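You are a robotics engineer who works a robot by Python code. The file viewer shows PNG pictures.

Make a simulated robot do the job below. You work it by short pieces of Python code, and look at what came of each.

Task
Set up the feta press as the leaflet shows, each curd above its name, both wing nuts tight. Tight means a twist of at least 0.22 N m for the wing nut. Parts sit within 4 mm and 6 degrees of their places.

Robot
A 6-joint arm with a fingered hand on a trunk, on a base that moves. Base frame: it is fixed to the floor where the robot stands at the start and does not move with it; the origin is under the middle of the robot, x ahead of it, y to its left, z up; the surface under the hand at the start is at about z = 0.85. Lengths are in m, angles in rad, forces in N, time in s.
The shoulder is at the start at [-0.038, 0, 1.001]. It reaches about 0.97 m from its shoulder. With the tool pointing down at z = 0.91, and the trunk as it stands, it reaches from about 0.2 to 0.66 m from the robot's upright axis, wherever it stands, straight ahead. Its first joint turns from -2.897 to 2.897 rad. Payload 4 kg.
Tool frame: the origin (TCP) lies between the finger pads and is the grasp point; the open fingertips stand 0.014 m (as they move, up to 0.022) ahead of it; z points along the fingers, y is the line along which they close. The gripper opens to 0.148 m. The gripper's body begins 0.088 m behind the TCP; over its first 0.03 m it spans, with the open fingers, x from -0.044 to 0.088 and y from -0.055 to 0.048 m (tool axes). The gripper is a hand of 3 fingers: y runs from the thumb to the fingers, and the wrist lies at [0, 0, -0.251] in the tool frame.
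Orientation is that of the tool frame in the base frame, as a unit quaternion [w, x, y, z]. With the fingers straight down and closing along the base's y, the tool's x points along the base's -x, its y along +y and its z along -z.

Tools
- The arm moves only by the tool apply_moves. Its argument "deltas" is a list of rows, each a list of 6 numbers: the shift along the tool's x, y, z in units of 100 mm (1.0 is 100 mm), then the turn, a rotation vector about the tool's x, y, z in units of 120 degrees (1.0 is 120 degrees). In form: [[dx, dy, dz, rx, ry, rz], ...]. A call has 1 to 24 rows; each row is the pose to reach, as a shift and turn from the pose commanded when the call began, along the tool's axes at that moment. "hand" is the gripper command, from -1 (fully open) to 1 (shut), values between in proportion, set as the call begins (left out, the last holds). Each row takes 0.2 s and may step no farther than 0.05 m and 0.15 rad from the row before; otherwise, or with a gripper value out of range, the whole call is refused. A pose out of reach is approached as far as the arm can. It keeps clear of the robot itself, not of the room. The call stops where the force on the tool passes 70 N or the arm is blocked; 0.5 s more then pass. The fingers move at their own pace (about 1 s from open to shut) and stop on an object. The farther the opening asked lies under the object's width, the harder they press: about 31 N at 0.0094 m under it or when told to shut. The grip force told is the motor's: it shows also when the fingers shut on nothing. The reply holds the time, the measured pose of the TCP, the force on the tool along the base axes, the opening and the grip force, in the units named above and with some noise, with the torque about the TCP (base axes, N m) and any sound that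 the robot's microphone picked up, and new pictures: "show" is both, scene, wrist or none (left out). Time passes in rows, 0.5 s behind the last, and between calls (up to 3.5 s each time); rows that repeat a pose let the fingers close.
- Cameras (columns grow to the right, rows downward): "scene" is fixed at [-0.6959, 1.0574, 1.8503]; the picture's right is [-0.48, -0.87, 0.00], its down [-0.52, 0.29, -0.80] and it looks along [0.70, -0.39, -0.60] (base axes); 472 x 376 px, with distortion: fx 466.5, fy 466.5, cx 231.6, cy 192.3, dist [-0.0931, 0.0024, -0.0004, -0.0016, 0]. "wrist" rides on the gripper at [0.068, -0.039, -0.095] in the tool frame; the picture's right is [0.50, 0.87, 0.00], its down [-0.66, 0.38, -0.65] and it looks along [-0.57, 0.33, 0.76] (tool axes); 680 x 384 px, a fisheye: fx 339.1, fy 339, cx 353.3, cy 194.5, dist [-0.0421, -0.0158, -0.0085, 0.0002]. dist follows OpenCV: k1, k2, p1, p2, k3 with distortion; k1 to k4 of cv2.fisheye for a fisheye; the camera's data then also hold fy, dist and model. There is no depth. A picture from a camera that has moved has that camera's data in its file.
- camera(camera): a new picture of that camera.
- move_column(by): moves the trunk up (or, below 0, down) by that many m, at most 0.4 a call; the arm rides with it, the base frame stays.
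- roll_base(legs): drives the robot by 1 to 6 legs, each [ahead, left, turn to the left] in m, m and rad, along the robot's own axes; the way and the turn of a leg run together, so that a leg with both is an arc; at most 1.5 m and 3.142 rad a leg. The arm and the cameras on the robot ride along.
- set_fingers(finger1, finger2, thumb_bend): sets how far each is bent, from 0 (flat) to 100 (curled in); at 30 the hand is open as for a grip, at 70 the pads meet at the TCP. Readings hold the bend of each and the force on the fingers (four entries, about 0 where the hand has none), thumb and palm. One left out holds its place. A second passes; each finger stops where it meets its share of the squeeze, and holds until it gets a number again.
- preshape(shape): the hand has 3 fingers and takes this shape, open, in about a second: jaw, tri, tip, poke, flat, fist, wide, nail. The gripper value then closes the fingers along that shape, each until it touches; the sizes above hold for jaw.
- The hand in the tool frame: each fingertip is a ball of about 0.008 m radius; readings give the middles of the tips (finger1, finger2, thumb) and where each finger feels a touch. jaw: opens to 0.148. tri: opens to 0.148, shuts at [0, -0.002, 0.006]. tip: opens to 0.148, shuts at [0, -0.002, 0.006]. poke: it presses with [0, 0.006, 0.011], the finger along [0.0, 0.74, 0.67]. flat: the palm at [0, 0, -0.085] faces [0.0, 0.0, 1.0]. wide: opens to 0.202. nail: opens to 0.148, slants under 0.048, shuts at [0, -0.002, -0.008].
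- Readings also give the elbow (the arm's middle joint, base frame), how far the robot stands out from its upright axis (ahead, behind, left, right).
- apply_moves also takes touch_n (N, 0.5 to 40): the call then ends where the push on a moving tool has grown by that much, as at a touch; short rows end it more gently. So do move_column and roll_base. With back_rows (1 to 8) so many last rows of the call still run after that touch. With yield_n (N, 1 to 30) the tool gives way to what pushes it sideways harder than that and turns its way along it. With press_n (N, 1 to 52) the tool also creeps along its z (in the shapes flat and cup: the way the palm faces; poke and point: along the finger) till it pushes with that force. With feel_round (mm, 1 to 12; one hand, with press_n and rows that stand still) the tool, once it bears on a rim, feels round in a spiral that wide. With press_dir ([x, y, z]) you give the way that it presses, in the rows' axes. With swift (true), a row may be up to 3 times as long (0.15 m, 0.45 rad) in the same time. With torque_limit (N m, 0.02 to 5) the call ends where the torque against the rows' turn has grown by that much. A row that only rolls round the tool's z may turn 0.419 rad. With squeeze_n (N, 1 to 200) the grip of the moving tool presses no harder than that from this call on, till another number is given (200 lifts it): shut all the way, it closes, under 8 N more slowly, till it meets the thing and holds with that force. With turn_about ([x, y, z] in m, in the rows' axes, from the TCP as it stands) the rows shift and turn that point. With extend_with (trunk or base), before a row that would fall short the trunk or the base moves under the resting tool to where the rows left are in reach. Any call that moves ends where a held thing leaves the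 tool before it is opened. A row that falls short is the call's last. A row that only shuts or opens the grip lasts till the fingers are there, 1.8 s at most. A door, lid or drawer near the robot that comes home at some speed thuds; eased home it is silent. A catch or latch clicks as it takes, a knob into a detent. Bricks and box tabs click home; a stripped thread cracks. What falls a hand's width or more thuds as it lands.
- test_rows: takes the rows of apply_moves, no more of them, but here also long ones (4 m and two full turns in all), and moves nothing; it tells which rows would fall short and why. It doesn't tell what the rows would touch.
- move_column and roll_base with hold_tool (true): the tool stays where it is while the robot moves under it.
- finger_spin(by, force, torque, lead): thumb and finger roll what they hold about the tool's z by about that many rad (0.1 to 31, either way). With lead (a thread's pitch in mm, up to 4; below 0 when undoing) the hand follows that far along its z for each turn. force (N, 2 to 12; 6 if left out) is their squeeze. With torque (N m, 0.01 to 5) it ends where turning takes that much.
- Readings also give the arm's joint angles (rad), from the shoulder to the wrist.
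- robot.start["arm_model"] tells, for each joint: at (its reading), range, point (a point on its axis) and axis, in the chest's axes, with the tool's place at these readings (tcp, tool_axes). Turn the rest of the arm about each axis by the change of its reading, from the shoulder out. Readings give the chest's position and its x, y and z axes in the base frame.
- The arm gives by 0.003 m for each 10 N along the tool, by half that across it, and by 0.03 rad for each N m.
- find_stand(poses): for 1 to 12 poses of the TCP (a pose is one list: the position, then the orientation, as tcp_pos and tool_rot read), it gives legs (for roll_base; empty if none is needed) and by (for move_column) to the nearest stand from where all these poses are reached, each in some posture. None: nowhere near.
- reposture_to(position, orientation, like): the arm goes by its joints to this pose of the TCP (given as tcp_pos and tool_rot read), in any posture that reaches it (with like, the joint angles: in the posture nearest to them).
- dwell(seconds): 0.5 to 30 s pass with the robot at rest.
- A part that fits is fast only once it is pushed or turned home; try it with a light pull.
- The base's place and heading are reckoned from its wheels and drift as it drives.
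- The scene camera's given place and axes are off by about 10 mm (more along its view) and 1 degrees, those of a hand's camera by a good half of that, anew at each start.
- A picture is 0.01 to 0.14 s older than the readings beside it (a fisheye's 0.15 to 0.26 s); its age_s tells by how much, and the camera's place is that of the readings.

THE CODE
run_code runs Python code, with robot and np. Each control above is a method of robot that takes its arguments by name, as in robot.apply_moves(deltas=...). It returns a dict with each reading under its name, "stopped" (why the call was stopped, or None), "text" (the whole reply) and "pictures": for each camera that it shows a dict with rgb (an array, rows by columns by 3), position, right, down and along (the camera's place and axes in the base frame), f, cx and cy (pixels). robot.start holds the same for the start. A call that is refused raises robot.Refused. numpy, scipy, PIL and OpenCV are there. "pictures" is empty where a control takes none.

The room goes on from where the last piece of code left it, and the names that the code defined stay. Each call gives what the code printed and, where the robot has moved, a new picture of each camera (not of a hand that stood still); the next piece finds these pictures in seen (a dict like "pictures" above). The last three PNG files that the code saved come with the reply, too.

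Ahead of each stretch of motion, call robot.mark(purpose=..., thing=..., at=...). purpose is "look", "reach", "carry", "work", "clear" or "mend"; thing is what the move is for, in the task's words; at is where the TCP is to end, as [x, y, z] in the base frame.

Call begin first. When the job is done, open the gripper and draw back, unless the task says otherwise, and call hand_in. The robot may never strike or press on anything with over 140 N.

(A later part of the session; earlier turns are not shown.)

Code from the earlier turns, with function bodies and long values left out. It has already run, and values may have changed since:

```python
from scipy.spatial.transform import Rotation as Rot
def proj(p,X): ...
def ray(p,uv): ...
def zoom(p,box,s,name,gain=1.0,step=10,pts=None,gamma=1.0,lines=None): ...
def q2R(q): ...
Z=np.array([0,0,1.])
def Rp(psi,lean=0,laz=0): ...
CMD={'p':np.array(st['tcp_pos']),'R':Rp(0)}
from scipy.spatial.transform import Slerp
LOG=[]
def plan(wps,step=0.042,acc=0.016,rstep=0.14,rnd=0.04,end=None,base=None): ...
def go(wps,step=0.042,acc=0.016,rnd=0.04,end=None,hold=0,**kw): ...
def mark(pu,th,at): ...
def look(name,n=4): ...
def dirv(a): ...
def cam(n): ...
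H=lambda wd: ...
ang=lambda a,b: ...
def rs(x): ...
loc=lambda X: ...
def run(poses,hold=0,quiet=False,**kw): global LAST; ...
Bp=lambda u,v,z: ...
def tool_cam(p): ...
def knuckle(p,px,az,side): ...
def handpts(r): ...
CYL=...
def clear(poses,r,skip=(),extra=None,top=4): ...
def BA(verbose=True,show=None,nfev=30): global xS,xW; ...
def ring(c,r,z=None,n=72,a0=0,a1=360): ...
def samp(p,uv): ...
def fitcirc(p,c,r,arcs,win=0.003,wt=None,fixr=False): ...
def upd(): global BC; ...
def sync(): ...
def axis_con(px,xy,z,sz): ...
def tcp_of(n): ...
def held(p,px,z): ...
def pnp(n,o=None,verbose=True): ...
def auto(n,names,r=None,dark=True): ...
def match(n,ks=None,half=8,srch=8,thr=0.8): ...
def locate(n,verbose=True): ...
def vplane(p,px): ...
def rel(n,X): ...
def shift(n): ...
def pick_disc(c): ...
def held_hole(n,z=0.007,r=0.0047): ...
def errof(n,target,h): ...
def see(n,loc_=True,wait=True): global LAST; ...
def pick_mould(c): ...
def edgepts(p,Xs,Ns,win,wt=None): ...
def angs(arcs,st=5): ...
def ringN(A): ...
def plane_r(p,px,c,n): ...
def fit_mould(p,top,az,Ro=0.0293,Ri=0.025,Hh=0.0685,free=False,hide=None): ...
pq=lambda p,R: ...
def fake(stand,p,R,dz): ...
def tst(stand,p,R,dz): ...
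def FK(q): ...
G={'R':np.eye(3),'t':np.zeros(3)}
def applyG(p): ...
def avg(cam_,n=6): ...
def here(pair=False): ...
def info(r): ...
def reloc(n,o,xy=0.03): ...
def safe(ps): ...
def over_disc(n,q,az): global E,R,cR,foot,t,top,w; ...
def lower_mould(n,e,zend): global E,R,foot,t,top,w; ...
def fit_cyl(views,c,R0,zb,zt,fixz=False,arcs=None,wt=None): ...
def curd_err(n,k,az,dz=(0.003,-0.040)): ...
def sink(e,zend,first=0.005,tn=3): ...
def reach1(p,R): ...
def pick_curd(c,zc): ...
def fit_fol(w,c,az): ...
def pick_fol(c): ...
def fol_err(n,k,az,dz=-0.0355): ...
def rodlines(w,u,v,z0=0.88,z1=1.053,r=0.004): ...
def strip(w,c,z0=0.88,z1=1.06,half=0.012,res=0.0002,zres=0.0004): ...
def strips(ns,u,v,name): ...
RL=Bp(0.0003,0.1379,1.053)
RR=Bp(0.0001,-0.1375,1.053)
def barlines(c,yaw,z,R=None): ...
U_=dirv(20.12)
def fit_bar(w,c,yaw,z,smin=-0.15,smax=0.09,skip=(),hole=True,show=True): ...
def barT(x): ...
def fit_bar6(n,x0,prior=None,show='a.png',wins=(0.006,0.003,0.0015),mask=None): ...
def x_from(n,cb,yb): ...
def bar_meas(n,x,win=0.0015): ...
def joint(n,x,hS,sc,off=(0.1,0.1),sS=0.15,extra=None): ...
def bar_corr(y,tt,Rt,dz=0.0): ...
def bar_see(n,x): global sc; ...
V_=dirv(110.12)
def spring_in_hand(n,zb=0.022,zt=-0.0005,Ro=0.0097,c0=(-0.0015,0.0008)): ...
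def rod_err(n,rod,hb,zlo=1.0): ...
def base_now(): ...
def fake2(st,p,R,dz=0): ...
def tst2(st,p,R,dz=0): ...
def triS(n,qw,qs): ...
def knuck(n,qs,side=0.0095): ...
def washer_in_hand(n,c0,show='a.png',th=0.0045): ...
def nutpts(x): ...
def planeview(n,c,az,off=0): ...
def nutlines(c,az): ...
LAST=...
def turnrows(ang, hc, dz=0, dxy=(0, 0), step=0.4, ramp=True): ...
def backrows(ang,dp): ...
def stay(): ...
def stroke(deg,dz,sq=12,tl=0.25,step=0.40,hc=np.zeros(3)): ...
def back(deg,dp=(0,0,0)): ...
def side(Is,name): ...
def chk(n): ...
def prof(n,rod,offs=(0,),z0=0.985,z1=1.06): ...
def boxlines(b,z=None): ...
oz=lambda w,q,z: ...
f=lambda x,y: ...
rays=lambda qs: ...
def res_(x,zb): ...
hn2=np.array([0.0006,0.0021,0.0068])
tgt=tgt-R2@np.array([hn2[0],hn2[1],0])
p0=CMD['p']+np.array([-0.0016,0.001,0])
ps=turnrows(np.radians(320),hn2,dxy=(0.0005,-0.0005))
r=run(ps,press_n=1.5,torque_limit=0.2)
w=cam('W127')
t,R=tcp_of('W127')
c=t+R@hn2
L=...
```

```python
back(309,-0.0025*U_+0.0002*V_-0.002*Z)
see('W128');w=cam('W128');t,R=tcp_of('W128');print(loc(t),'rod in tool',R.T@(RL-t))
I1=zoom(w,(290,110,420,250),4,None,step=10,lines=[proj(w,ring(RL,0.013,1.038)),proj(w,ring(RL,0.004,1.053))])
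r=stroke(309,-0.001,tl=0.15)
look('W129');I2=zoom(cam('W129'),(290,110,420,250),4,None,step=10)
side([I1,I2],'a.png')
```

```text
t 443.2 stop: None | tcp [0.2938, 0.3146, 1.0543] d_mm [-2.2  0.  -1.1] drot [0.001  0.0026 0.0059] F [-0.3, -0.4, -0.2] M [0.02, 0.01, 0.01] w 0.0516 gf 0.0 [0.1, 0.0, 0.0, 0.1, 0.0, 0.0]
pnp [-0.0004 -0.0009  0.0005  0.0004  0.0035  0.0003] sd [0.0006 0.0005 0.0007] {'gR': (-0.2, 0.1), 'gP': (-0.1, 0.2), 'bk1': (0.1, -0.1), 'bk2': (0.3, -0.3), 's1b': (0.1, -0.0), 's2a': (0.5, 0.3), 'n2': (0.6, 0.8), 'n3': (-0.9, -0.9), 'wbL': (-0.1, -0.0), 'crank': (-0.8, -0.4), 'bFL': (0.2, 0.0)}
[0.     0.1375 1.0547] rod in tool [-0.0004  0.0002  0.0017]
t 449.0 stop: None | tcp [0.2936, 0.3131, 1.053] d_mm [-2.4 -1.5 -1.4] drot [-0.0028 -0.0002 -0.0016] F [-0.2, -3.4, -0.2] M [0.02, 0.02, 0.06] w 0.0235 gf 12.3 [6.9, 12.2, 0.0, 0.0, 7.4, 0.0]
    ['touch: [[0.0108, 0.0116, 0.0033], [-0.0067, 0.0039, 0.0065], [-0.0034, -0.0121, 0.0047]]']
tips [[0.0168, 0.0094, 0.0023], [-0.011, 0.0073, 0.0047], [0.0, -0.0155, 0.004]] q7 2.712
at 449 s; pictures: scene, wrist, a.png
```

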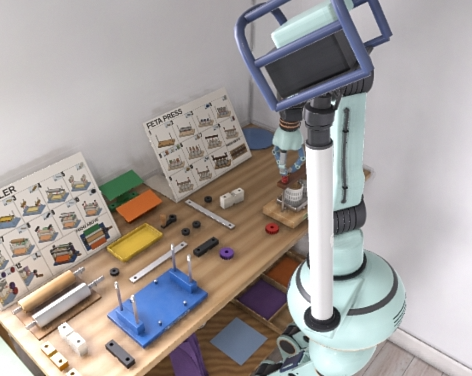

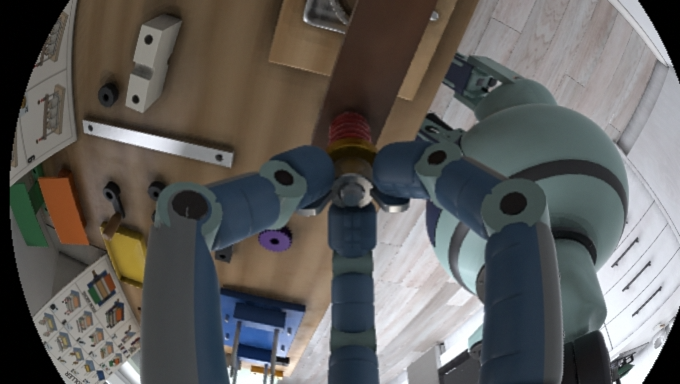

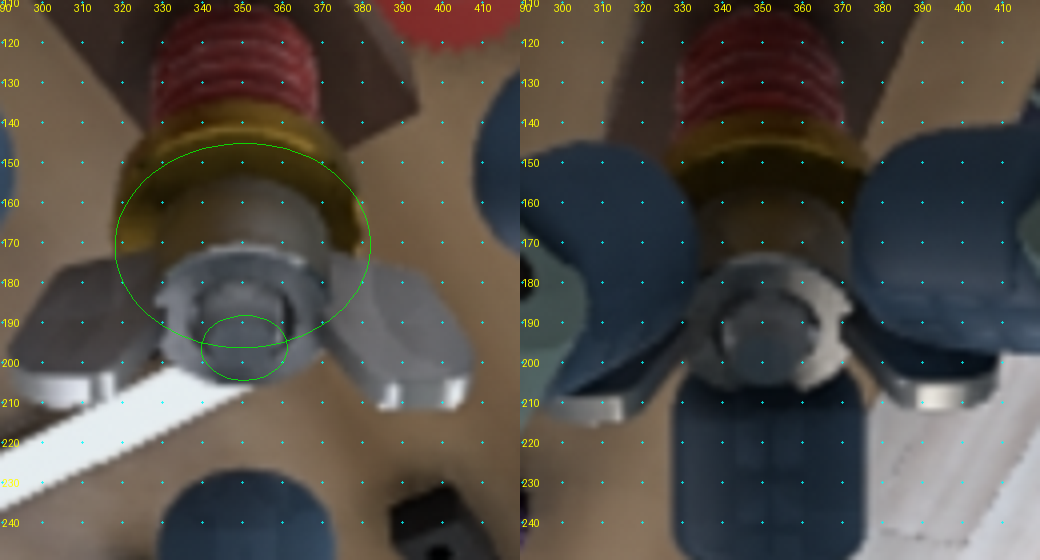

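```python
def cycle(deg,n1,n2,dp=(0,0,0),dz=-0.001,tl=0.15,step=0.40,sq=12,rod=None):
    rod=RL if rod is None else rod
    back(deg,dp)
    look(n1);I1=zoom(cam(n1),(290,110,420,250),4,None,step=10)
    r=stroke(deg,dz,tl=tl,step=step,sq=sq)
    look(n2);I2=zoom(cam(n2),(290,110,420,250),4,None,step=10)
    side([I1,I2],'a.png');return r
r=cycle(304,'W130','W131',dp=(0,-0.0003,0))
```

```text
t 453.6 stop: None | tcp [0.2939, 0.3134, 1.0537] d_mm [-2.1 -0.9 -0.7] drot [-0.0007  0.0019  0.0052] F [-0.7, 0.7, -0.3] M [0.0, 0.05, 0.02] w 0.0519 gf 0.0 [0.0, 0.1, 0.0, 0.1, 0.0, 0.0]
t 458.8 stop: None | tcp [0.2933, 0.313, 1.052] d_mm [-2.7 -1.3 -1.4] drot [0.     0.     0.0012] F [-2.8, -0.6, 0.0] M [0.01, 0.01, 0.08] w 0.0152 gf 11.8 [9.8, 9.7, 0.0, 0.0, 7.6, 0.0]
    ['touch: [[0.007, 0.0036, 0.0047], [-0.0069, 0.005, 0.0037], [0.0011, -0.0098, 0.0034]]']
tips [[0.0099, 0.0061, 0.0053], [-0.0083, 0.0051, 0.0042], [-0.0004, -0.013, 0.0041]] q7 2.7
at 459 s; pictures: scene, wrist, a.png
```

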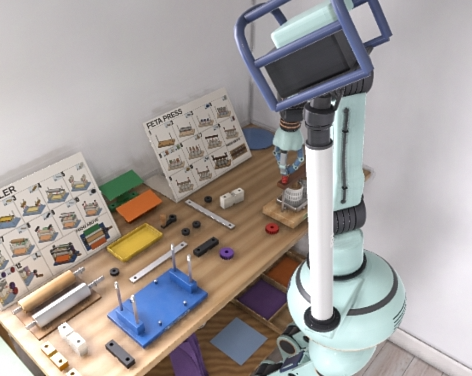

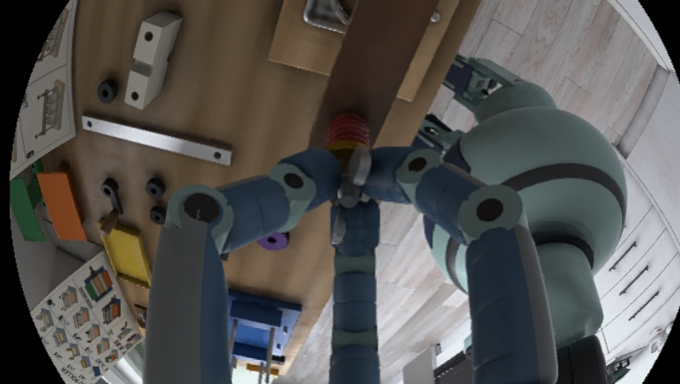

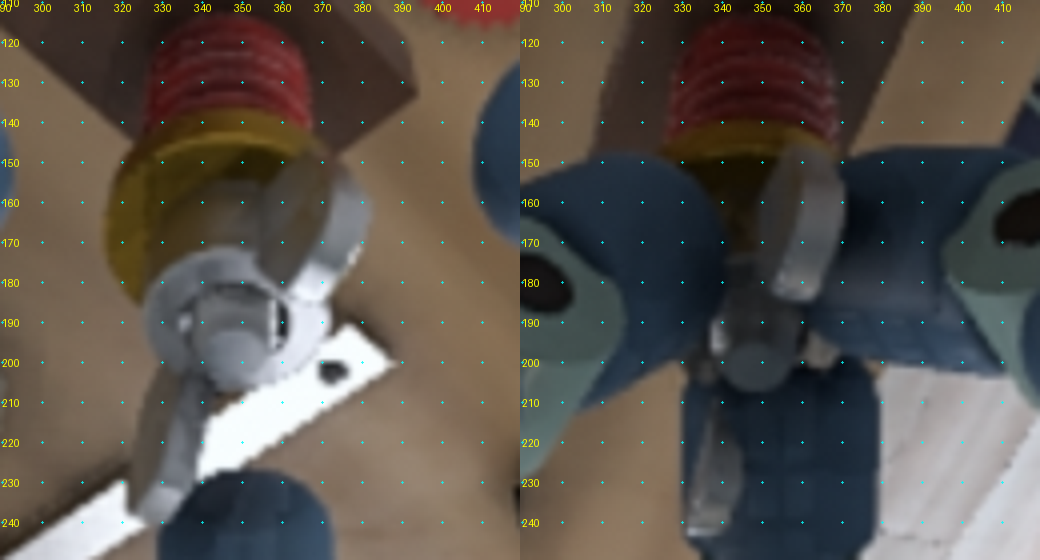

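```python
r=cycle(316,'W132','W133',dp=(-0.0005,0,-0.001),dz=-0.0007)
```

```text
t 463.2 stop: None | tcp [0.2904, 0.3155, 1.0518] d_mm [-5.1  1.2 -0.6] drot [ 0.0009 -0.0018  0.0081] F [-0.2, -0.3, 0.6] M [0.0, 0.05, -0.04] w 0.0496 gf 0.0 [0.1, 0.1, 0.1, 0.0, 0.1, 0.1]
t 468.2 stop: None | tcp [0.2937, 0.3141, 1.0514] d_mm [-1.8 -0.2 -0.3] drot [ 0.003  -0.0026  0.0056] F [-1.7, 6.5, 16.8] M [0.4, -0.19, 0.03] w 0.0121 gf 11.6 [10.5, 6.9, 0.1, 0.1, 7.3, 0.0]
    ['touch: [[0.0101, 0.003, 0.0059], [-0.0054, 0.0034, 0.0075], [-0.0003, -0.0089, 0.0036]]']
tips [[0.0111, 0.0032, 0.0056], [-0.0086, 0.004, 0.0034], [0.0006, -0.0116, 0.0039]] q7 2.7
at 468 s; pictures: scene, wrist, a.png
```

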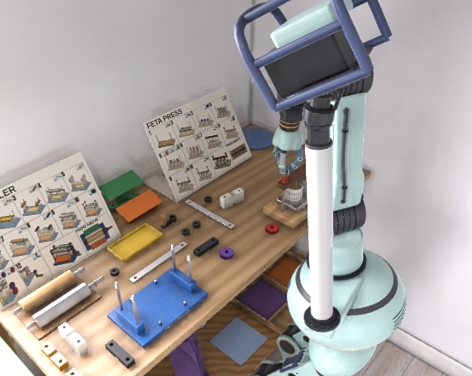

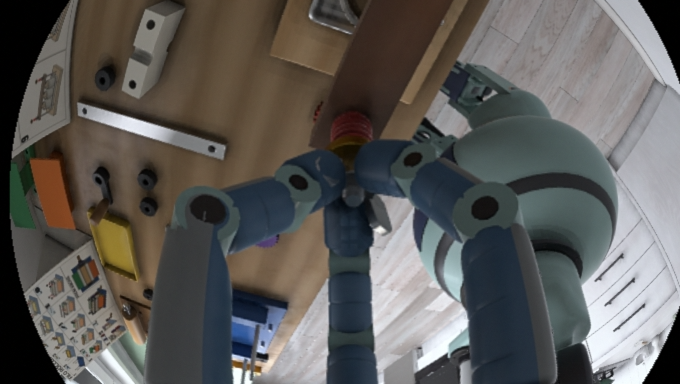

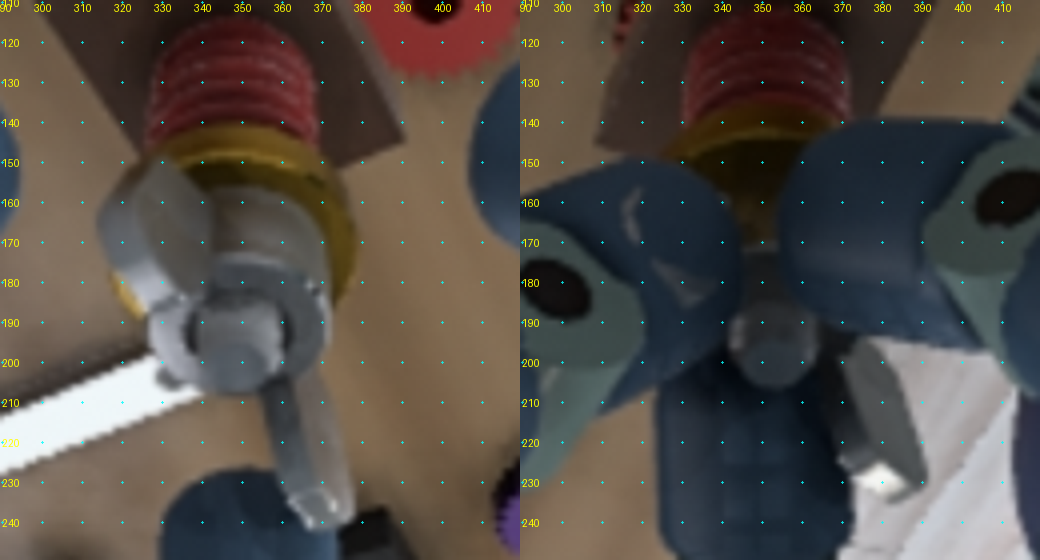

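```python
back(311,(0,0,-0.0005))
see('W134');w=cam('W134');t,R=tcp_of('W134');print(loc(t),loc(CMD['p']),'rod in tool',R.T@(RL-t))
c=Bp(0.0003,0.1379,1.0465)
def psi_of(R): 
    x=R[:,0];return (np.degrees(np.arctan2(x@V_,x@U_))-160+180)%360-180
print(psi_of(R),psi_of(CMD['R']))
L=[proj(w,l) for l in nutlines(c,20.12+psi_of(R)+100)]+[proj(w,ring(RL,0.013,1.0345)),proj(w,ring(RL,0.004,1.053)),proj(w,ring(RL,0.009,0.998))]
side([zoom(w,(290,100,420,250),5,None,lines=L),zoom(w,(290,100,420,250),5,None,step=0)],'a.png')
```

```text
t 472.4 stop: None | tcp [0.2931, 0.3144, 1.0498] d_mm [-2.4  0.1 -1.4] drot [-0.0002 -0.0045  0.0041] F [-0.3, -0.2, -0.3] M [0.02, 0.0, -0.02] w 0.0499 gf 0.2 [0.0, 0.0, 0.0, 0.0, 0.1, 0.1]
pnp [-0.0011 -0.0003  0.0004  0.0001  0.0016  0.0012] sd [0.0006 0.0005 0.0007] {'gR': (-0.1, -0.0), 'gP': (0.1, 0.1), 'bk1': (0.0, 0.1), 'bk2': (0.3, 0.0), 's1b': (-0.1, 0.1), 'n1': (0.4, -0.0), 'crank': (-1.0, -0.4), 'bFL': (0.1, -0.1)}
[-0.001   0.138   1.0502] [0.0017 0.1369 1.0512] rod in tool [-0.0011 -0.0007 -0.0028]
49.05925530053412 48.879999999999995
at 473 s; pictures: scene, wrist, a.png
```

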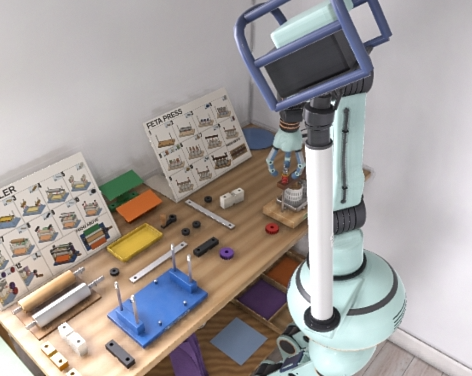

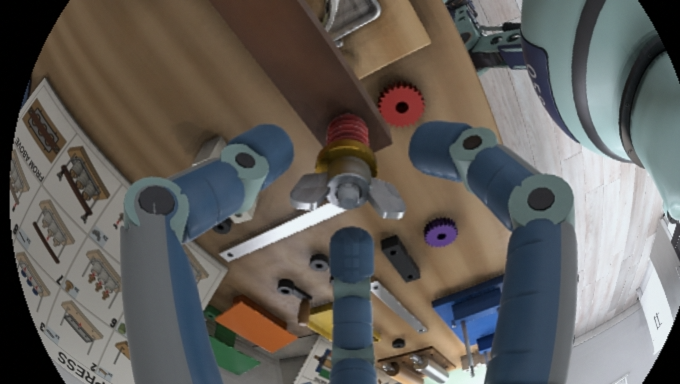

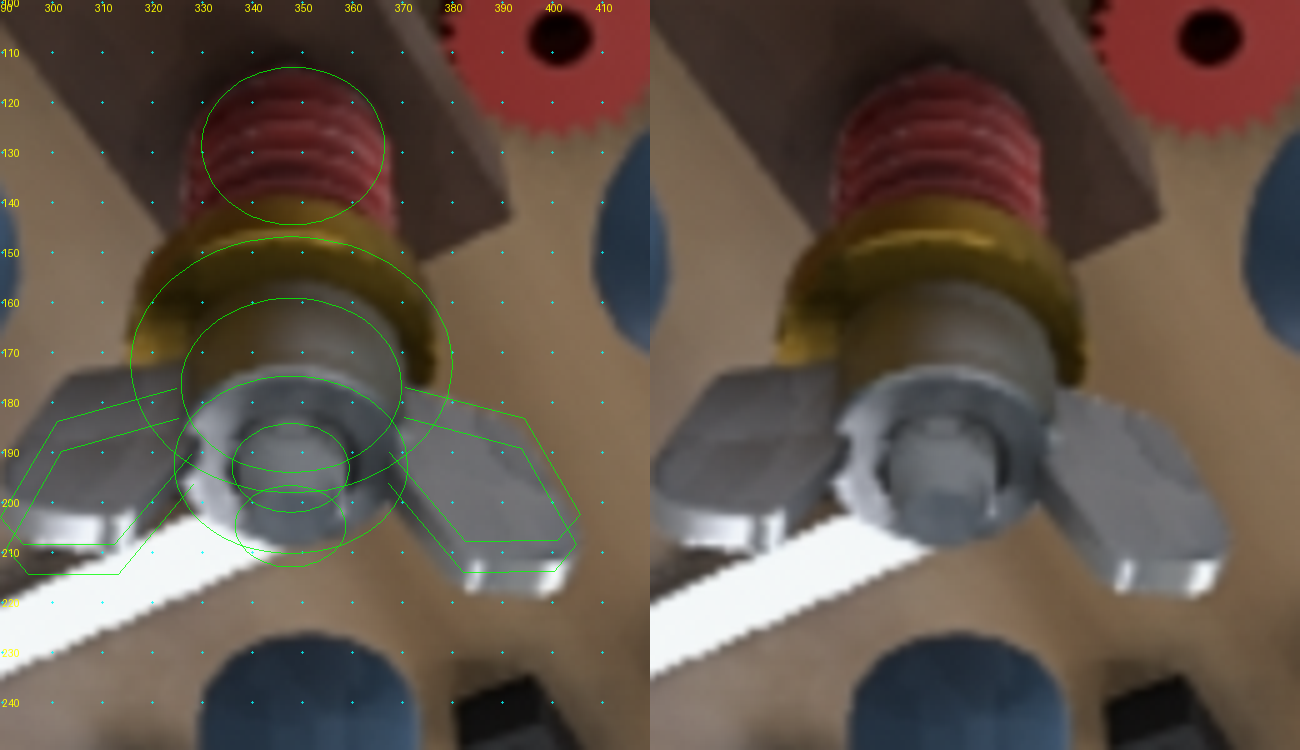

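```python
def stroke2(deg,dp,dz,sq,tl,step,pre=0):
    R1=CMD['R']@Rot.from_rotvec([0,0,np.radians(pre)]).as_matrix()
    p1=CMD['p']+dp
    old=dict(CMD);CMD['p']=p1;CMD['R']=R1
    tr=turnrows(np.radians(deg),np.zeros(3),dz=dz,step=step)
    CMD['p'],CMD['R']=old['p'],old['R']
    ps=[(p1,R1)]*4+tr
    assert len(ps)<=24,len(ps)
    r=run(ps,hand=1,squeeze_n=sq,torque_limit=tl)
    print('tips',r['fingertips'],'q7',r['joint angles'][-1]);return r
r=stroke2(305,0.0011*U_-0.001*Z,-0.0008,12,0.15,0.33,pre=3)
look('W135');zoom(cam('W135'),(290,110,420,250),6,'a.png',step=10)
```

```text
t 477.4 stop: stopped in row 21: the torque grew by the amount asked; the commanded pose is now the measured one | tcp [0.295, 0.3137, 1.0499] d_mm [-1.5 -0.9  0.5] drot [-0.0055  0.0025  0.1141] F [2.3, -4.6, 2.6] M [-0.07, 0.06, 0.09] w 0.0176 gf 11.4 [12.3, 21.6, 0.1, 0.0, 4.7, 0.1]
    ['touch: [[0.008, -0.002, 0.0069], [-0.0057, 0.008, 0.0089], [-0.0013, -0.0078, 0.0019]]']
tips [[0.01, -0.0046, 0.001], [-0.0068, 0.0116, 0.0047], [0.0002, -0.0128, 0.0021]] q7 2.019
at 477 s; pictures: scene, wrist, a.png
```

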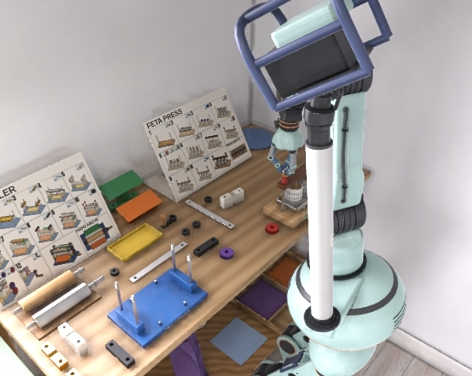

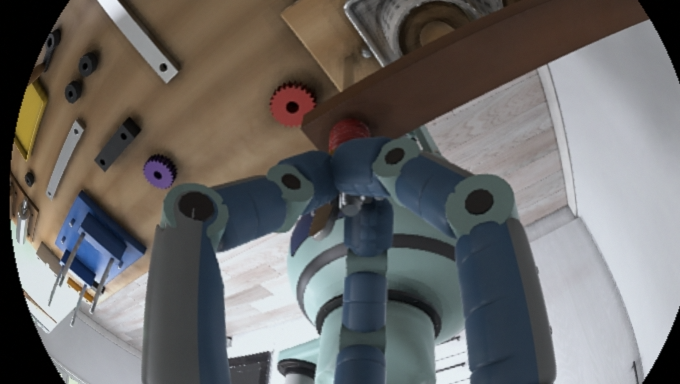

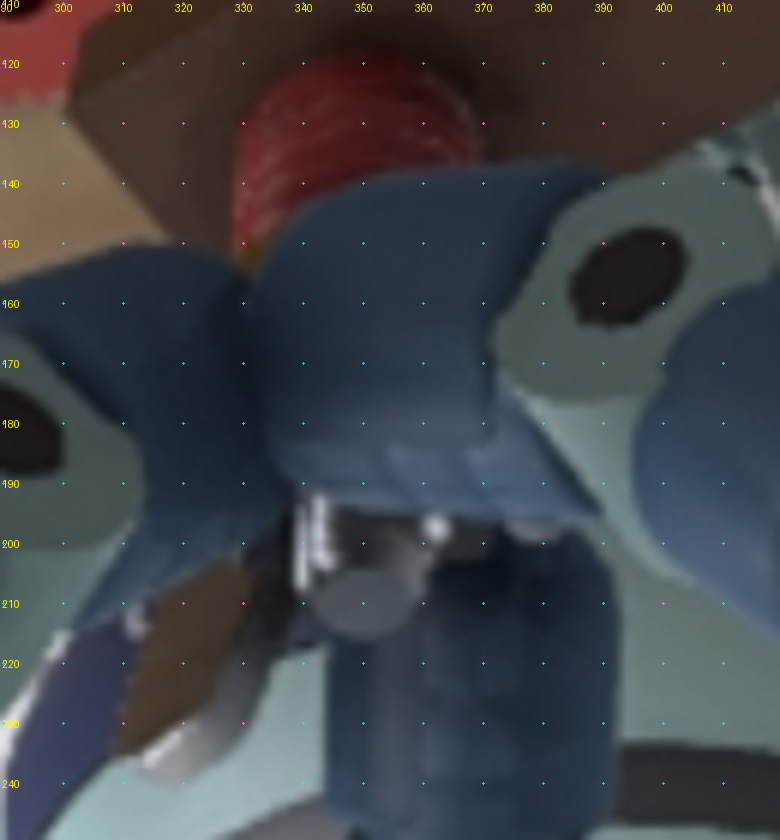

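```python
locate('W135');w=cam('W135');t,R=tcp_of('W135')
print('rod in tool',R.T@(RL-t),'rod px',proj(w,[RL]),loc(t))
a=oz(w,(317,235),1.0548);d=R.T@(a-RL);wa=np.degrees(np.arctan2(d[1],d[0]))%180;print(wa,np.hypot(d[0],d[1]))
HC=np.array([0.0094,-0.0054,0])
old=dict(CMD)
ang=np.radians(102-wa)
R1=R@Rot.from_rotvec([0,0,-ang]).as_matrix();R1=Rp(psi_of(R1))
tgt=np.array([RL[0],RL[1],1.0512])-R1@HC
print('tool tilt',Rot.from_matrix(CMD['R'].T@R).as_rotvec(),CMD['R'][:,2],q2R(LAST['tool_rot'])[:,2],psi_of(R),psi_of(CMD['R']),psi_of(R1),loc(CMD['p']))
```

```text
pnp [-0.001  -0.0003  0.     -0.0017  0.0034 -0.003 ] sd [0.0008 0.0005 0.0007] {'bBL': (-0.6, 0.1), 'gR': (-0.0, 0.2), 'gP': (-0.1, 0.2), 'bk1': (0.3, 0.2), 'bk2': (0.8, 0.7), 's1a': (-0.1, -0.0), 's2a': (-0.6, -0.4), 'n1': (0.2, -0.4), 'n2': (-0.1, -0.4)}
rod in tool [-0.0036  0.002  -0.0019] rod px [[350.7296 210.4259]] [0.0037 0.1356 1.0511]
19.539299412777382 0.017498615846131074
tool tilt [-0.0088  0.0019 -0.1074] [ 0.  0. -1.] [-0.0022 -0.0056 -1.    ] 137.25022657554115 131.0949532710281 -140.40971182289604 [0.0028 0.1369 1.0494]
at 477 s; pictures: none, as the robot has not moved
```

```python
CMD['p']=t.copy();CMD['R']=G['R']@q2R(LAST['tool_rot'])
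R0=CMD['R'];sl=Slerp([0,1],Rot.from_matrix(np.array([R0,R1])))
ps=[]
ks=np.cumsum([0.07,0.10,0.10,0.10,0.10,0.10,0.10,0.10,0.10,0.08,0.05])
for k in ks:
    s=np.clip((k-0.2)/0.8,0,1)
    ps.append((t+s*(tgt-t),sl([min(k,1)]).as_matrix()[0]))
mark('work','wing nut',tgt)
r=run(ps,hand=H(0.062))
see('W136');w=cam('W136');t,R=tcp_of('W136');print(loc(t),loc(CMD['p']),'rod in tool',R.T@(RL-t),R[:,2],LAST['mean force'],LAST['moment'],LAST['fingertips'])
c=Bp(0.0003,0.1379,1.0455)
def wing_az(R,toolang): 
    d=R@dirv(toolang);return np.degrees(np.arctan2(d[1],d[0]))
L=[proj(w,l) for l in nutlines(c,wing_az(R,102))]+[proj(w,ring(RL,0.013,1.0345)),proj(w,ring(RL,0.004,1.053)),proj(w,ring(RL,0.009,0.998))]
side([zoom(w,(285,70,420,230),5,None,lines=L),zoom(w,(285,70,420,230),5,None,step=0)],'a.png')
```

```text
t 480.7 stop: None | tcp [0.2868, 0.3049, 1.0499] d_mm [-3.2  0.3 -1.3] drot [ 0.0009 -0.0082  0.0021] F [0.1, -0.2, 0.4] M [0.01, 0.02, 0.01] w 0.0608 gf 0.0 [0.0, 0.0, 0.0, 0.1, 0.1, 0.0]
few landmarks ['bFL']
pnp [ 0.0005 -0.0011  0.0001 -0.0008 -0.0004  0.0007] sd [0.0008 0.0009 0.001 ] {'bFL': (0.4, 0.3)}
[-0.0081  0.1334  1.0503] [-0.0067  0.1297  1.0512] rod in tool [ 0.0095 -0.0014 -0.0027] [ 0.0061 -0.0017 -1.    ] [-0.13, -0.19, -0.01] [0.02, 0.01, 0.02] [[0.0339, 0.0195, 0.0064], [-0.0342, 0.0194, 0.0059], [0.0002, -0.0392, 0.0057]]
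at 481 s; pictures: scene, wrist, a.png
```

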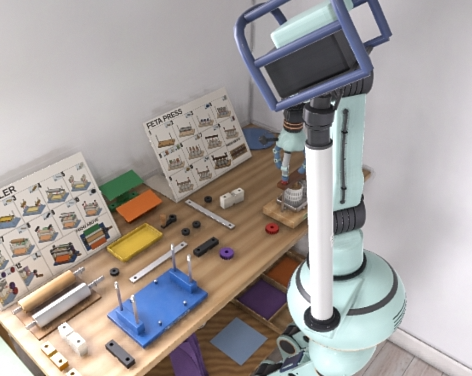

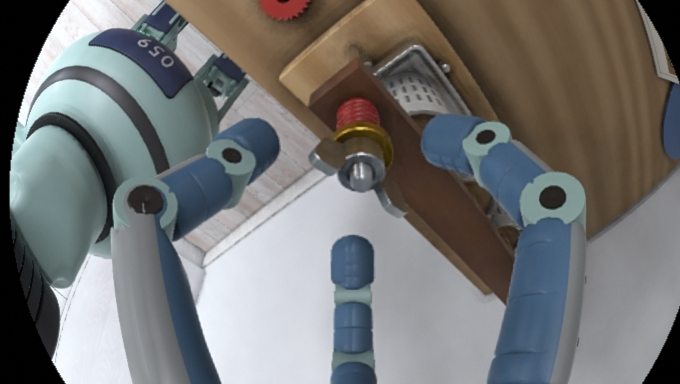

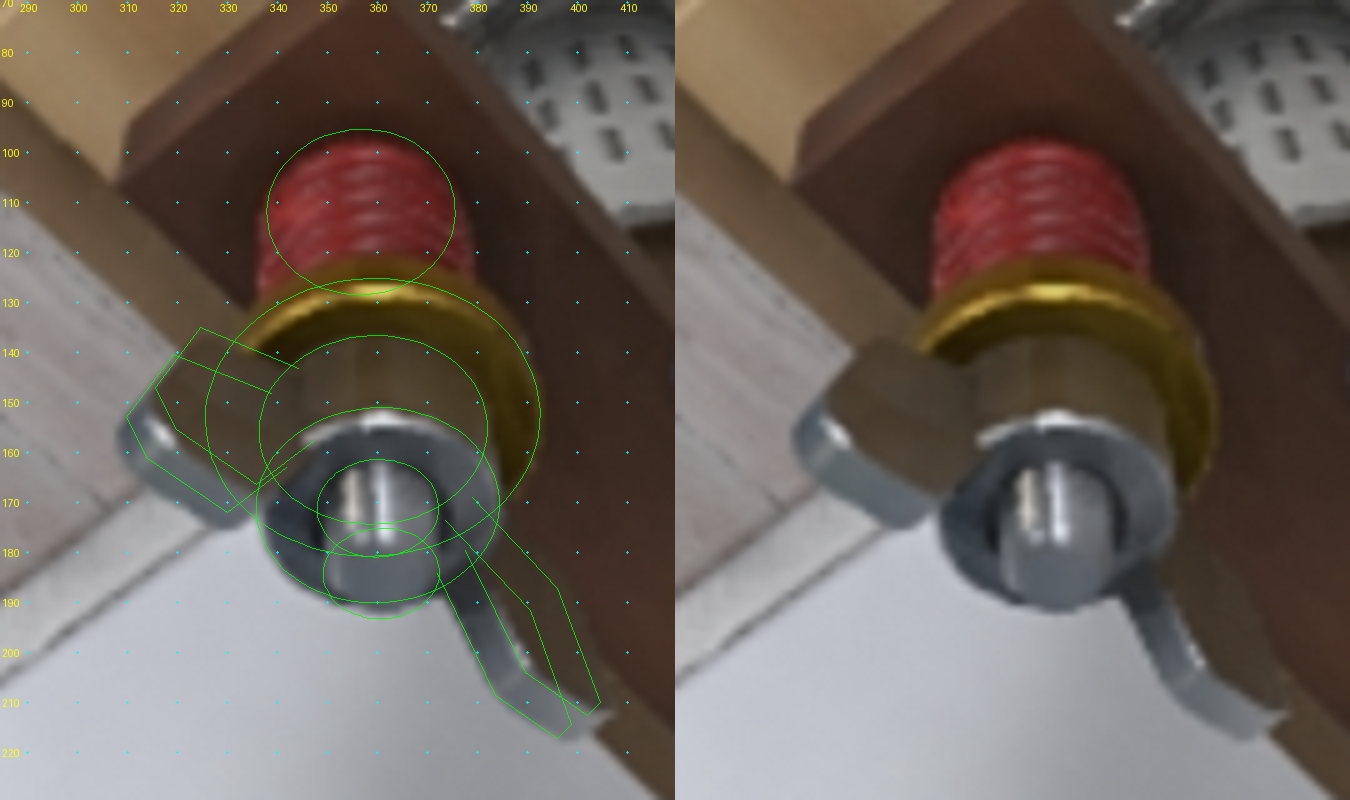

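```python
HC=np.array([0.0100,-0.0054,0])
cur=np.array([0.0093,-0.0013,0])
R0=CMD['R'];R1=R0@Rot.from_rotvec([0,0,np.radians(3)]).as_matrix()
p1=CMD['p']+R0@cur-R1@HC+0.0005*Z
ps=plan([(p1,R1)],step=0.003,acc=0.003)
r=run(ps,hold=1,hand=H(0.0274),squeeze_n=25)
see('W137',loc_=False,wait=False);w=cam('W137');t,R=tcp_of('W137')
def rodtool(n,q,z=1.053):
    w=cam(n);t,R=tcp_of(n);return R.T@(oz(w,q,z)-t)
print(loc(t),'rod in tool',R.T@(RL-t),LAST['fingertips'])
L=[proj(w,l) for l in nutlines(np.array([RL[0],RL[1],1.0455]),wing_az(R,97))]+[proj(w,ring(RL,0.004,1.053))]
side([zoom(w,(285,90,420,230),5,None,lines=L),zoom(w,(285,90,420,230),5,None,step=0)],'a.png')
```

```text
t 482.3 stop: None | tcp [0.2872, 0.3008, 1.0509] d_mm [-4.4 -0.4 -0.8] drot [ 0.0013 -0.0038  0.0038] F [0.3, -0.6, -0.1] M [-0.01, 0.03, 0.03] w 0.029 gf 0.0 [0.2, 0.0, 0.0, 0.0, 0.1, 0.0]
[-0.0083  0.1307  1.0487] rod in tool [ 0.0103 -0.0044 -0.0042] [[0.0193, 0.0104, 0.0052], [-0.0166, 0.0102, 0.0052], [-0.0002, -0.0202, 0.0054]]
at 482 s; pictures: scene, wrist, a.png
```

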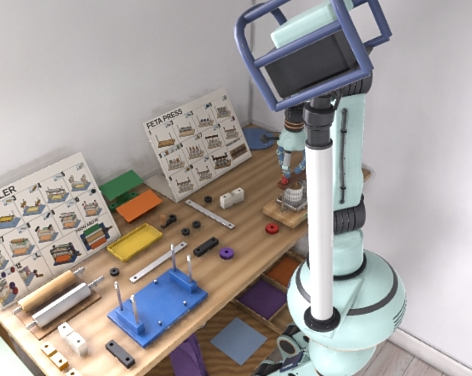

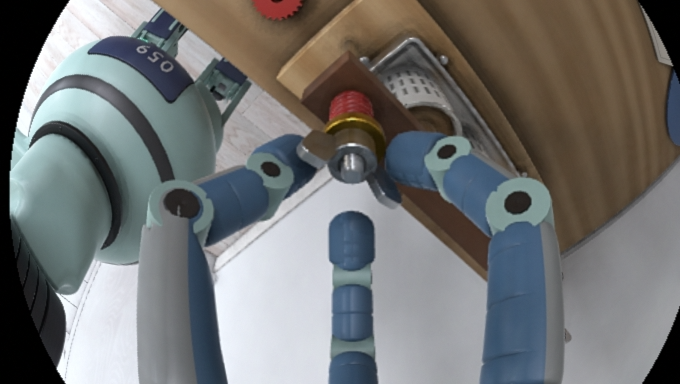

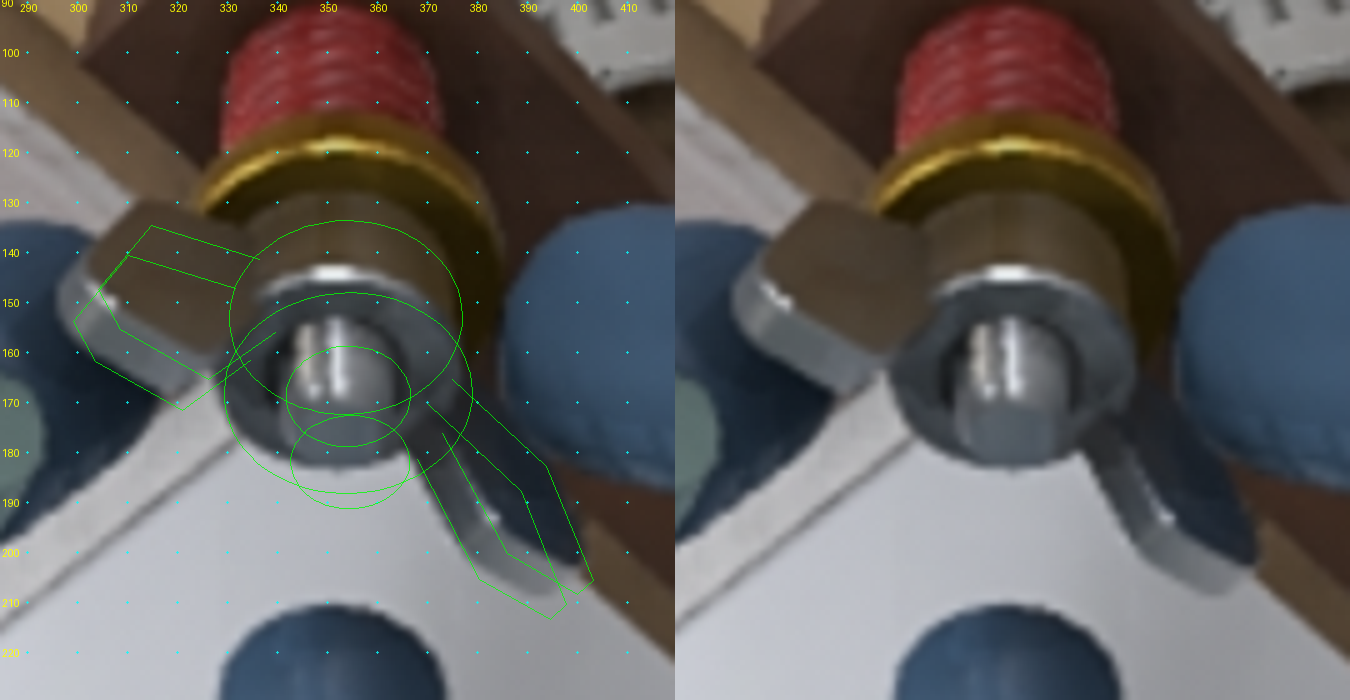

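```python
def rodtool(n,q,zt):
    w=cam(n);t,R=tcp_of(n);o=R.T@(w['position']-t);d=R.T@np.ravel(ray(w,q));return o+d*(zt-o[2])/d[2]
hc=rodtool('W137',(352,177),-0.002);print(hc);hc[2]=0
def twist(hc,n,da,tl,**kw):
    c0=CMD['p']+CMD['R']@hc;R0=CMD['R'].copy();ps=[]
    for i in range(1,n+1):
        R=R0@Rot.from_rotvec([0,0,da*i]).as_matrix();ps.append((c0-R@hc,R))
    q0=LAST['joint angles'][-1]
    r=run(ps,torque_limit=tl,**kw)
    if r['stopped']:
        CMD['R']=G['R']@q2R(r['tool_rot']);CMD['p']=G['R']@np.array(r['tcp_pos'])+G['t']
    Rm=q2R(r['tool_rot']);F=np.array(r['wrist_force']);M=np.array(r['moment'])
    print('turned deg',np.degrees(r['joint angles'][-1]-q0),'M about rod',(M+np.cross(-Rm@hc,F))[2],'tips',r['fingertips'])
    return r
r=twist(hc,22,0.04,0.24,touch_n=12)
print(r['text'])
look('W138');zoom(cam('W138'),(285,90,420,230),5,'a.png')
```

```text
[ 0.0103 -0.0054 -0.002 ]
t 484.6 stop: stopped in row 9: the torque grew by the amount asked; the commanded pose is now the measured one | tcp [0.286, 0.3029, 1.0498] d_mm [-2.9 -0.1 -1.9] drot [ 0.0027 -0.0036 -0.0055] F [1.3, 1.4, 0.1] M [0.01, -0.01, 0.14] w 0.0284 gf 0.0 [5.5, 0.0, 0.0, 0.0, 3.2, 0.0]
    ['touch: [[0.0151, 0.0113, 0.0075], -, [0.0062, -0.0246, 0.0067]]']
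turned deg 16.787663397333123 M about rod 0.14021267248264654 tips [[0.0211, 0.0101, 0.0069], [-0.0179, 0.0114, 0.0052], [-0.0002, -0.0202, 0.0054]]
t: 484.6
tcp_pos: [0.2846, 0.3149, 1.0498]
tool_rot: [-0.001, 0.985, 0.175, 0.002]
wrist_force: [1.3, 1.4, 0.1]
moment: [0.01, -0.01, 0.14]
width: 0.0284
finger_force: 0.0
shape: jaw
bend: [61.0, 63.0, 62.0]
finger forces: [5.5, 0.0, 0.0, 0.0, 3.2, 0.0]
fingertips: [[0.0211, 0.0101, 0.0069], [-0.0179, 0.0114, 0.0052], [-0.0002, -0.0202, 0.0054]]
touch: [[0.0151, 0.0113, 0.0075], -, [0.0062, -0.0246, 0.0067]]
joint angles: [0.773, -0.206, 0.0, 2.334, 0.136, 0.908, 0.862]
elbow: [0.0003, 0.4105, 1.4792]
joints allow a turn about the tool's z of: [2.094, -3.84]
trunk travel left (down, up): [-0.26, 0.057]
robot x, y, heading: [0.0186, 0.3882, 0.488]
stands out: [0.299, 0.288, 0.329, 0.26]
chest position: [-0.0342, 0.3607, 1.1133]
chest axes: [[0.8713, 0.4683, -0.1468], [-0.4734, 0.8808, 0.0], [0.1293, 0.0695, 0.9892]]
stopped in row 9: the torque grew by the amount asked; the commanded pose is now the measured one
at 485 s; pictures: scene, wrist, a.png
```

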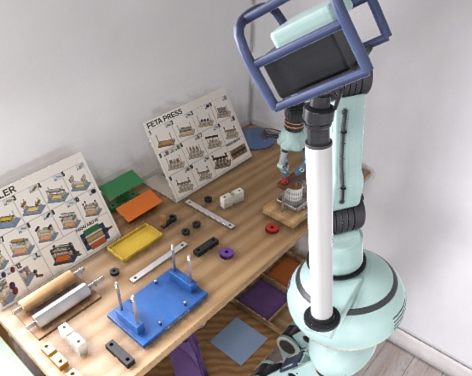

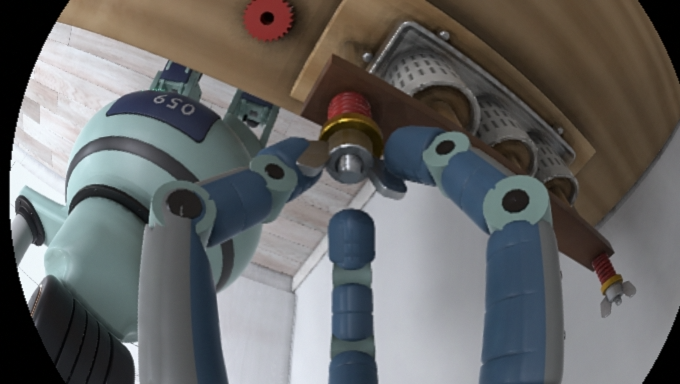

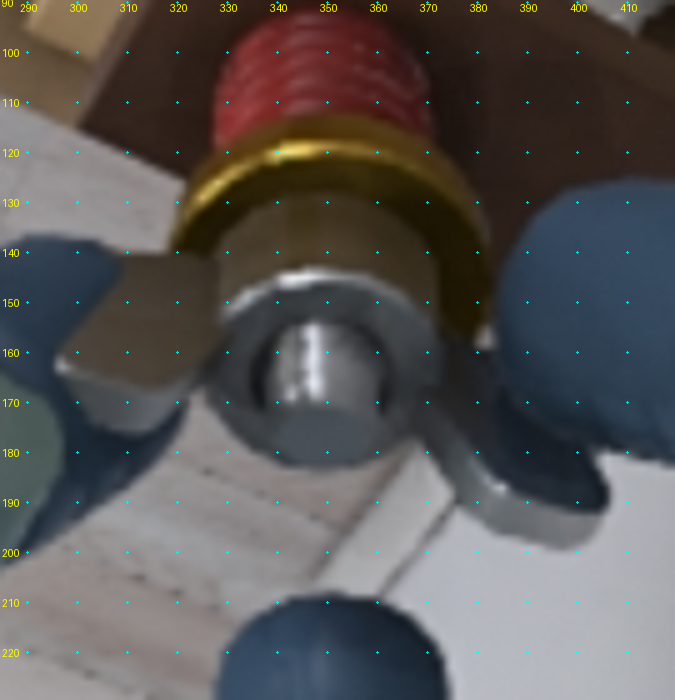

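```python
hc=rodtool('W138',(348.5,177),-0.003);print(hc);hc[2]=0
def twist(hc,n,da,tl,hold=0,**kw):
    c0=CMD['p']+CMD['R']@hc;R0=CMD['R'].copy();ps=[]
    for i in range(1,n+1):
        R=R0@Rot.from_rotvec([0,0,da*i]).as_matrix();ps.append((c0-R@hc,R))
    q0=LAST['joint angles'][-1]
    r=run(ps,hold=hold,torque_limit=tl,**kw)
    if r['stopped']:
        CMD['R']=G['R']@q2R(r['tool_rot']);CMD['p']=G['R']@np.array(r['tcp_pos'])+G['t']
    Rm=q2R(r['tool_rot']);F=np.array(r['wrist_force']);M=np.array(r['moment'])
    print('turned deg',np.degrees(r['joint angles'][-1]-q0),'M about rod',(M+np.cross(-Rm@hc,F))[2],'tips',r['fingertips'])
    return r
r=twist(hc,4,0.027,0.27)
look('W139');zoom(cam('W139'),(285,90,420,230),5,'a.png')
```

```text
[ 0.0104 -0.0068 -0.003 ]
t 486.9 stop: stopped in row 4: the torque grew by the amount asked; the commanded pose is now the measured one | tcp [0.2871, 0.3046, 1.0497] d_mm [ 1.9  1.  -0.1] drot [ 0.0044 -0.0035 -0.0058] F [1.6, 0.9, -0.4] M [0.05, -0.06, 0.51] w 0.0283 gf 0.0 [13.0, 0.0, 0.1, 0.0, 11.6, 0.1]
    ['touch: [[0.0161, 0.0122, 0.0066], -, [0.0026, -0.0258, -0.0026]]']
turned deg 5.099324376664325 M about rod 0.5173986137950529 tips [[0.0219, 0.0106, 0.0069], [-0.0179, 0.0114, 0.0052], [-0.0005, -0.0221, 0.0059]]
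at 487 s; pictures: scene, wrist, a.png
```

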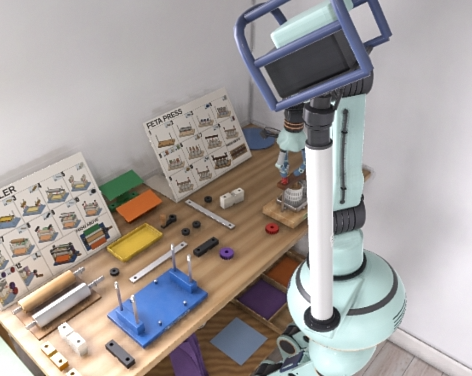

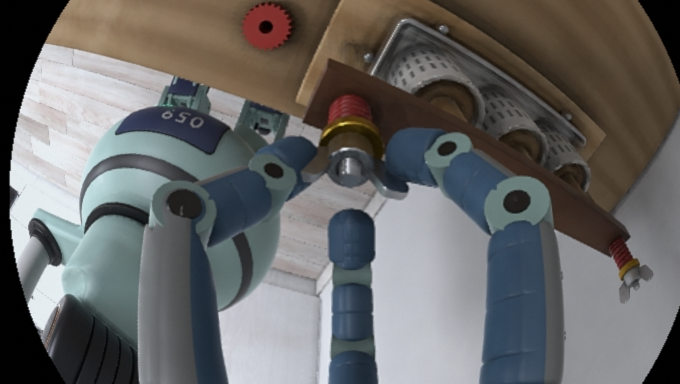

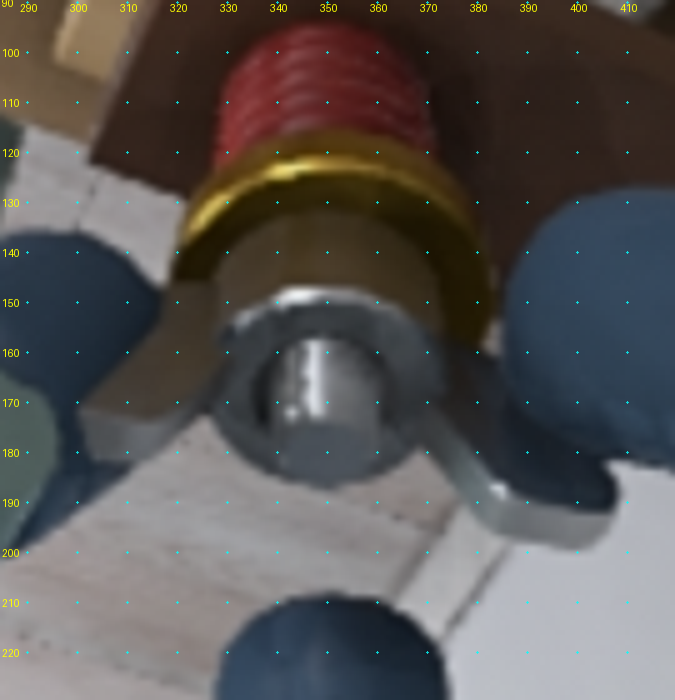

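```python
print([l for t_ in LOG[-22:] for l in t_.split('\n') if any(k in l.lower() for k in ('sound','heard','crack','click','thud','micro'))])
print(LOG[-1])
w=cam('W120');t,R=tcp_of('W120')
c=Bp(0.0001,-0.1375,1.0448)
Is=[]
for wa in (178,):
    L=[proj(w,l) for l in nutlines(c,wing_az(R,wa))]+[proj(w,ring(RR,0.004,1.053))]
    Is.append(zoom(w,(300,130,410,250),6,None,lines=L))
azR=wing_az(R,178)
locate('W139');w=cam('W139');q=proj(w,[c])[0]
Is.append(zoom(w,(q[0]-35,q[1]-50,q[0]+35,q[1]+30),9,None,step=0,lines=[proj(w,l) for l in nutlines(c,azR)]+[proj(w,ring(RR,0.013,1.0345)),proj(w,ring(RR,0.004,1.053))]))
side(Is,'a.png');print(azR,psi_of(CMD['R']))
```

```text
[]
t: 486.9
tcp_pos: [0.2857, 0.3166, 1.0497]
tool_rot: [-0.003, 0.991, 0.132, 0.004]
wrist_force: [1.6, 0.9, -0.4]
moment: [0.05, -0.06, 0.51]
width: 0.0283
finger_force: 0.0
shape: jaw
bend: [61.0, 63.0, 63.0]
finger forces: [13.0, 0.0, 0.1, 0.0, 11.6, 0.1]
fingertips: [[0.0219, 0.0106, 0.0069], [-0.0179, 0.0114, 0.0052], [-0.0005, -0.0221, 0.0059]]
touch: [[0.0161, 0.0122, 0.0066], -, [0.0026, -0.0258, -0.0026]]
joint angles: [0.768, -0.208, 0.0, 2.337, 0.138, 0.906, 0.951]
elbow: [0.0021, 0.4138, 1.4816]
joints allow a turn about the tool's z of: [1.92, -3.84]
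trunk travel left (down, up): [-0.26, 0.057]
robot x, y, heading: [0.0185, 0.3882, 0.488]
stands out: [0.303, 0.288, 0.329, 0.26]
chest position: [-0.0343, 0.3607, 1.1133]
chest axes: [[0.8713, 0.4682, -0.1468], [-0.4733, 0.8809, 0.0], [0.1293, 0.0695, 0.9892]]
stopped in row 4: the torque grew by the amount asked; the commanded pose is now the measured one
few landmarks ['gR', 'bFL']
pnp [ 0.0003 -0.0013  0.     -0.0011 -0.0003 -0.0003] sd [0.0006 0.0006 0.0009] {'gR': (0.1, -0.1), 'bFL': (0.0, 0.5)}
18.241222411949263 -164.7414063239409
at 487 s; pictures: a.png
```

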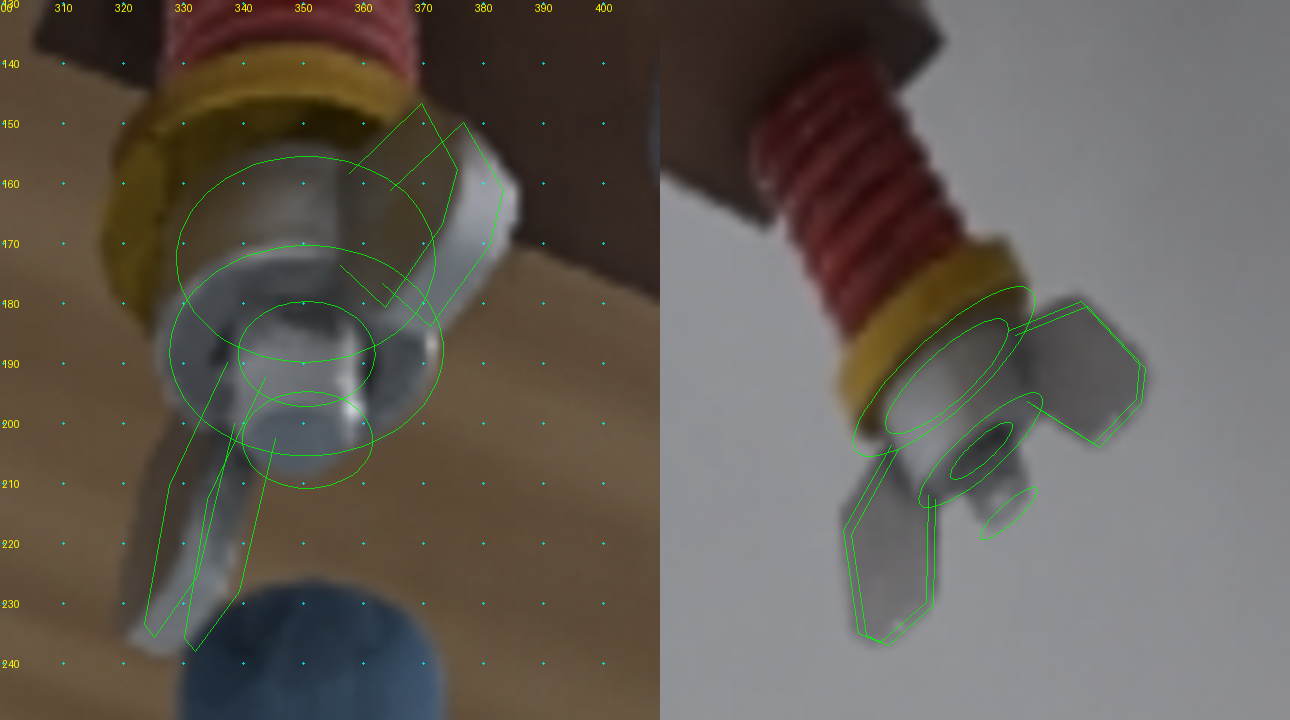

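```python
Rr=Rp(psi_of(tcp_of('W120')[1])-79);print(psi_of(Rr))
tgt=np.array([RR[0],RR[1],1.0515])-Rr@HC
p0=CMD['p'].copy();R0=CMD['R'].copy()
Ra=R0@Rot.from_rotvec([0,0,-0.12]).as_matrix();c0=p0+R0@hc
first=[(c0-Ra@hc,Ra)]*2
base={'p':first[0][0],'R':Ra}
ps=first+plan([([p0[0],p0[1],1.10],Rp(-150)),([tgt[0],tgt[1],1.10],Rr),(tgt,Rr)],step=0.04,acc=0.014,rstep=0.148,rnd=0.025,end=0.01,base=base)
CYL['nutL2']=(0.0003,0.1379,0.022,1.056)
clear(ps[3:],0.039,top=5)
print([np.round(loc(p),3).tolist() for p,_ in ps]);print(safe(ps))
```

```text
-62.99890417343177
15 rows [('nutL2', (0.002, 0)), ('nutR', (0.004, 14)), ('sprR', (0.016, 14)), ('sprL', (0.018, 0)), ('rodL', (0.021, 0))]
[[-0.009, 0.129, 1.05], [-0.009, 0.129, 1.05], [-0.009, 0.13, 1.063], [-0.009, 0.129, 1.087], [-0.008, 0.113, 1.1], [-0.007, 0.087, 1.1], [-0.005, 0.062, 1.1], [-0.004, 0.036, 1.1], [-0.003, 0.011, 1.1], [-0.001, -0.014, 1.1], [0.0, -0.04, 1.1], [0.002, -0.065, 1.1], [0.003, -0.091, 1.1], [0.005, -0.116, 1.1], [0.006, -0.14, 1.097], [0.007, -0.147, 1.08], [0.007, -0.147, 1.061], [0.007, -0.147, 1.052]]
True
at 487 s; pictures: scene, wrist
```

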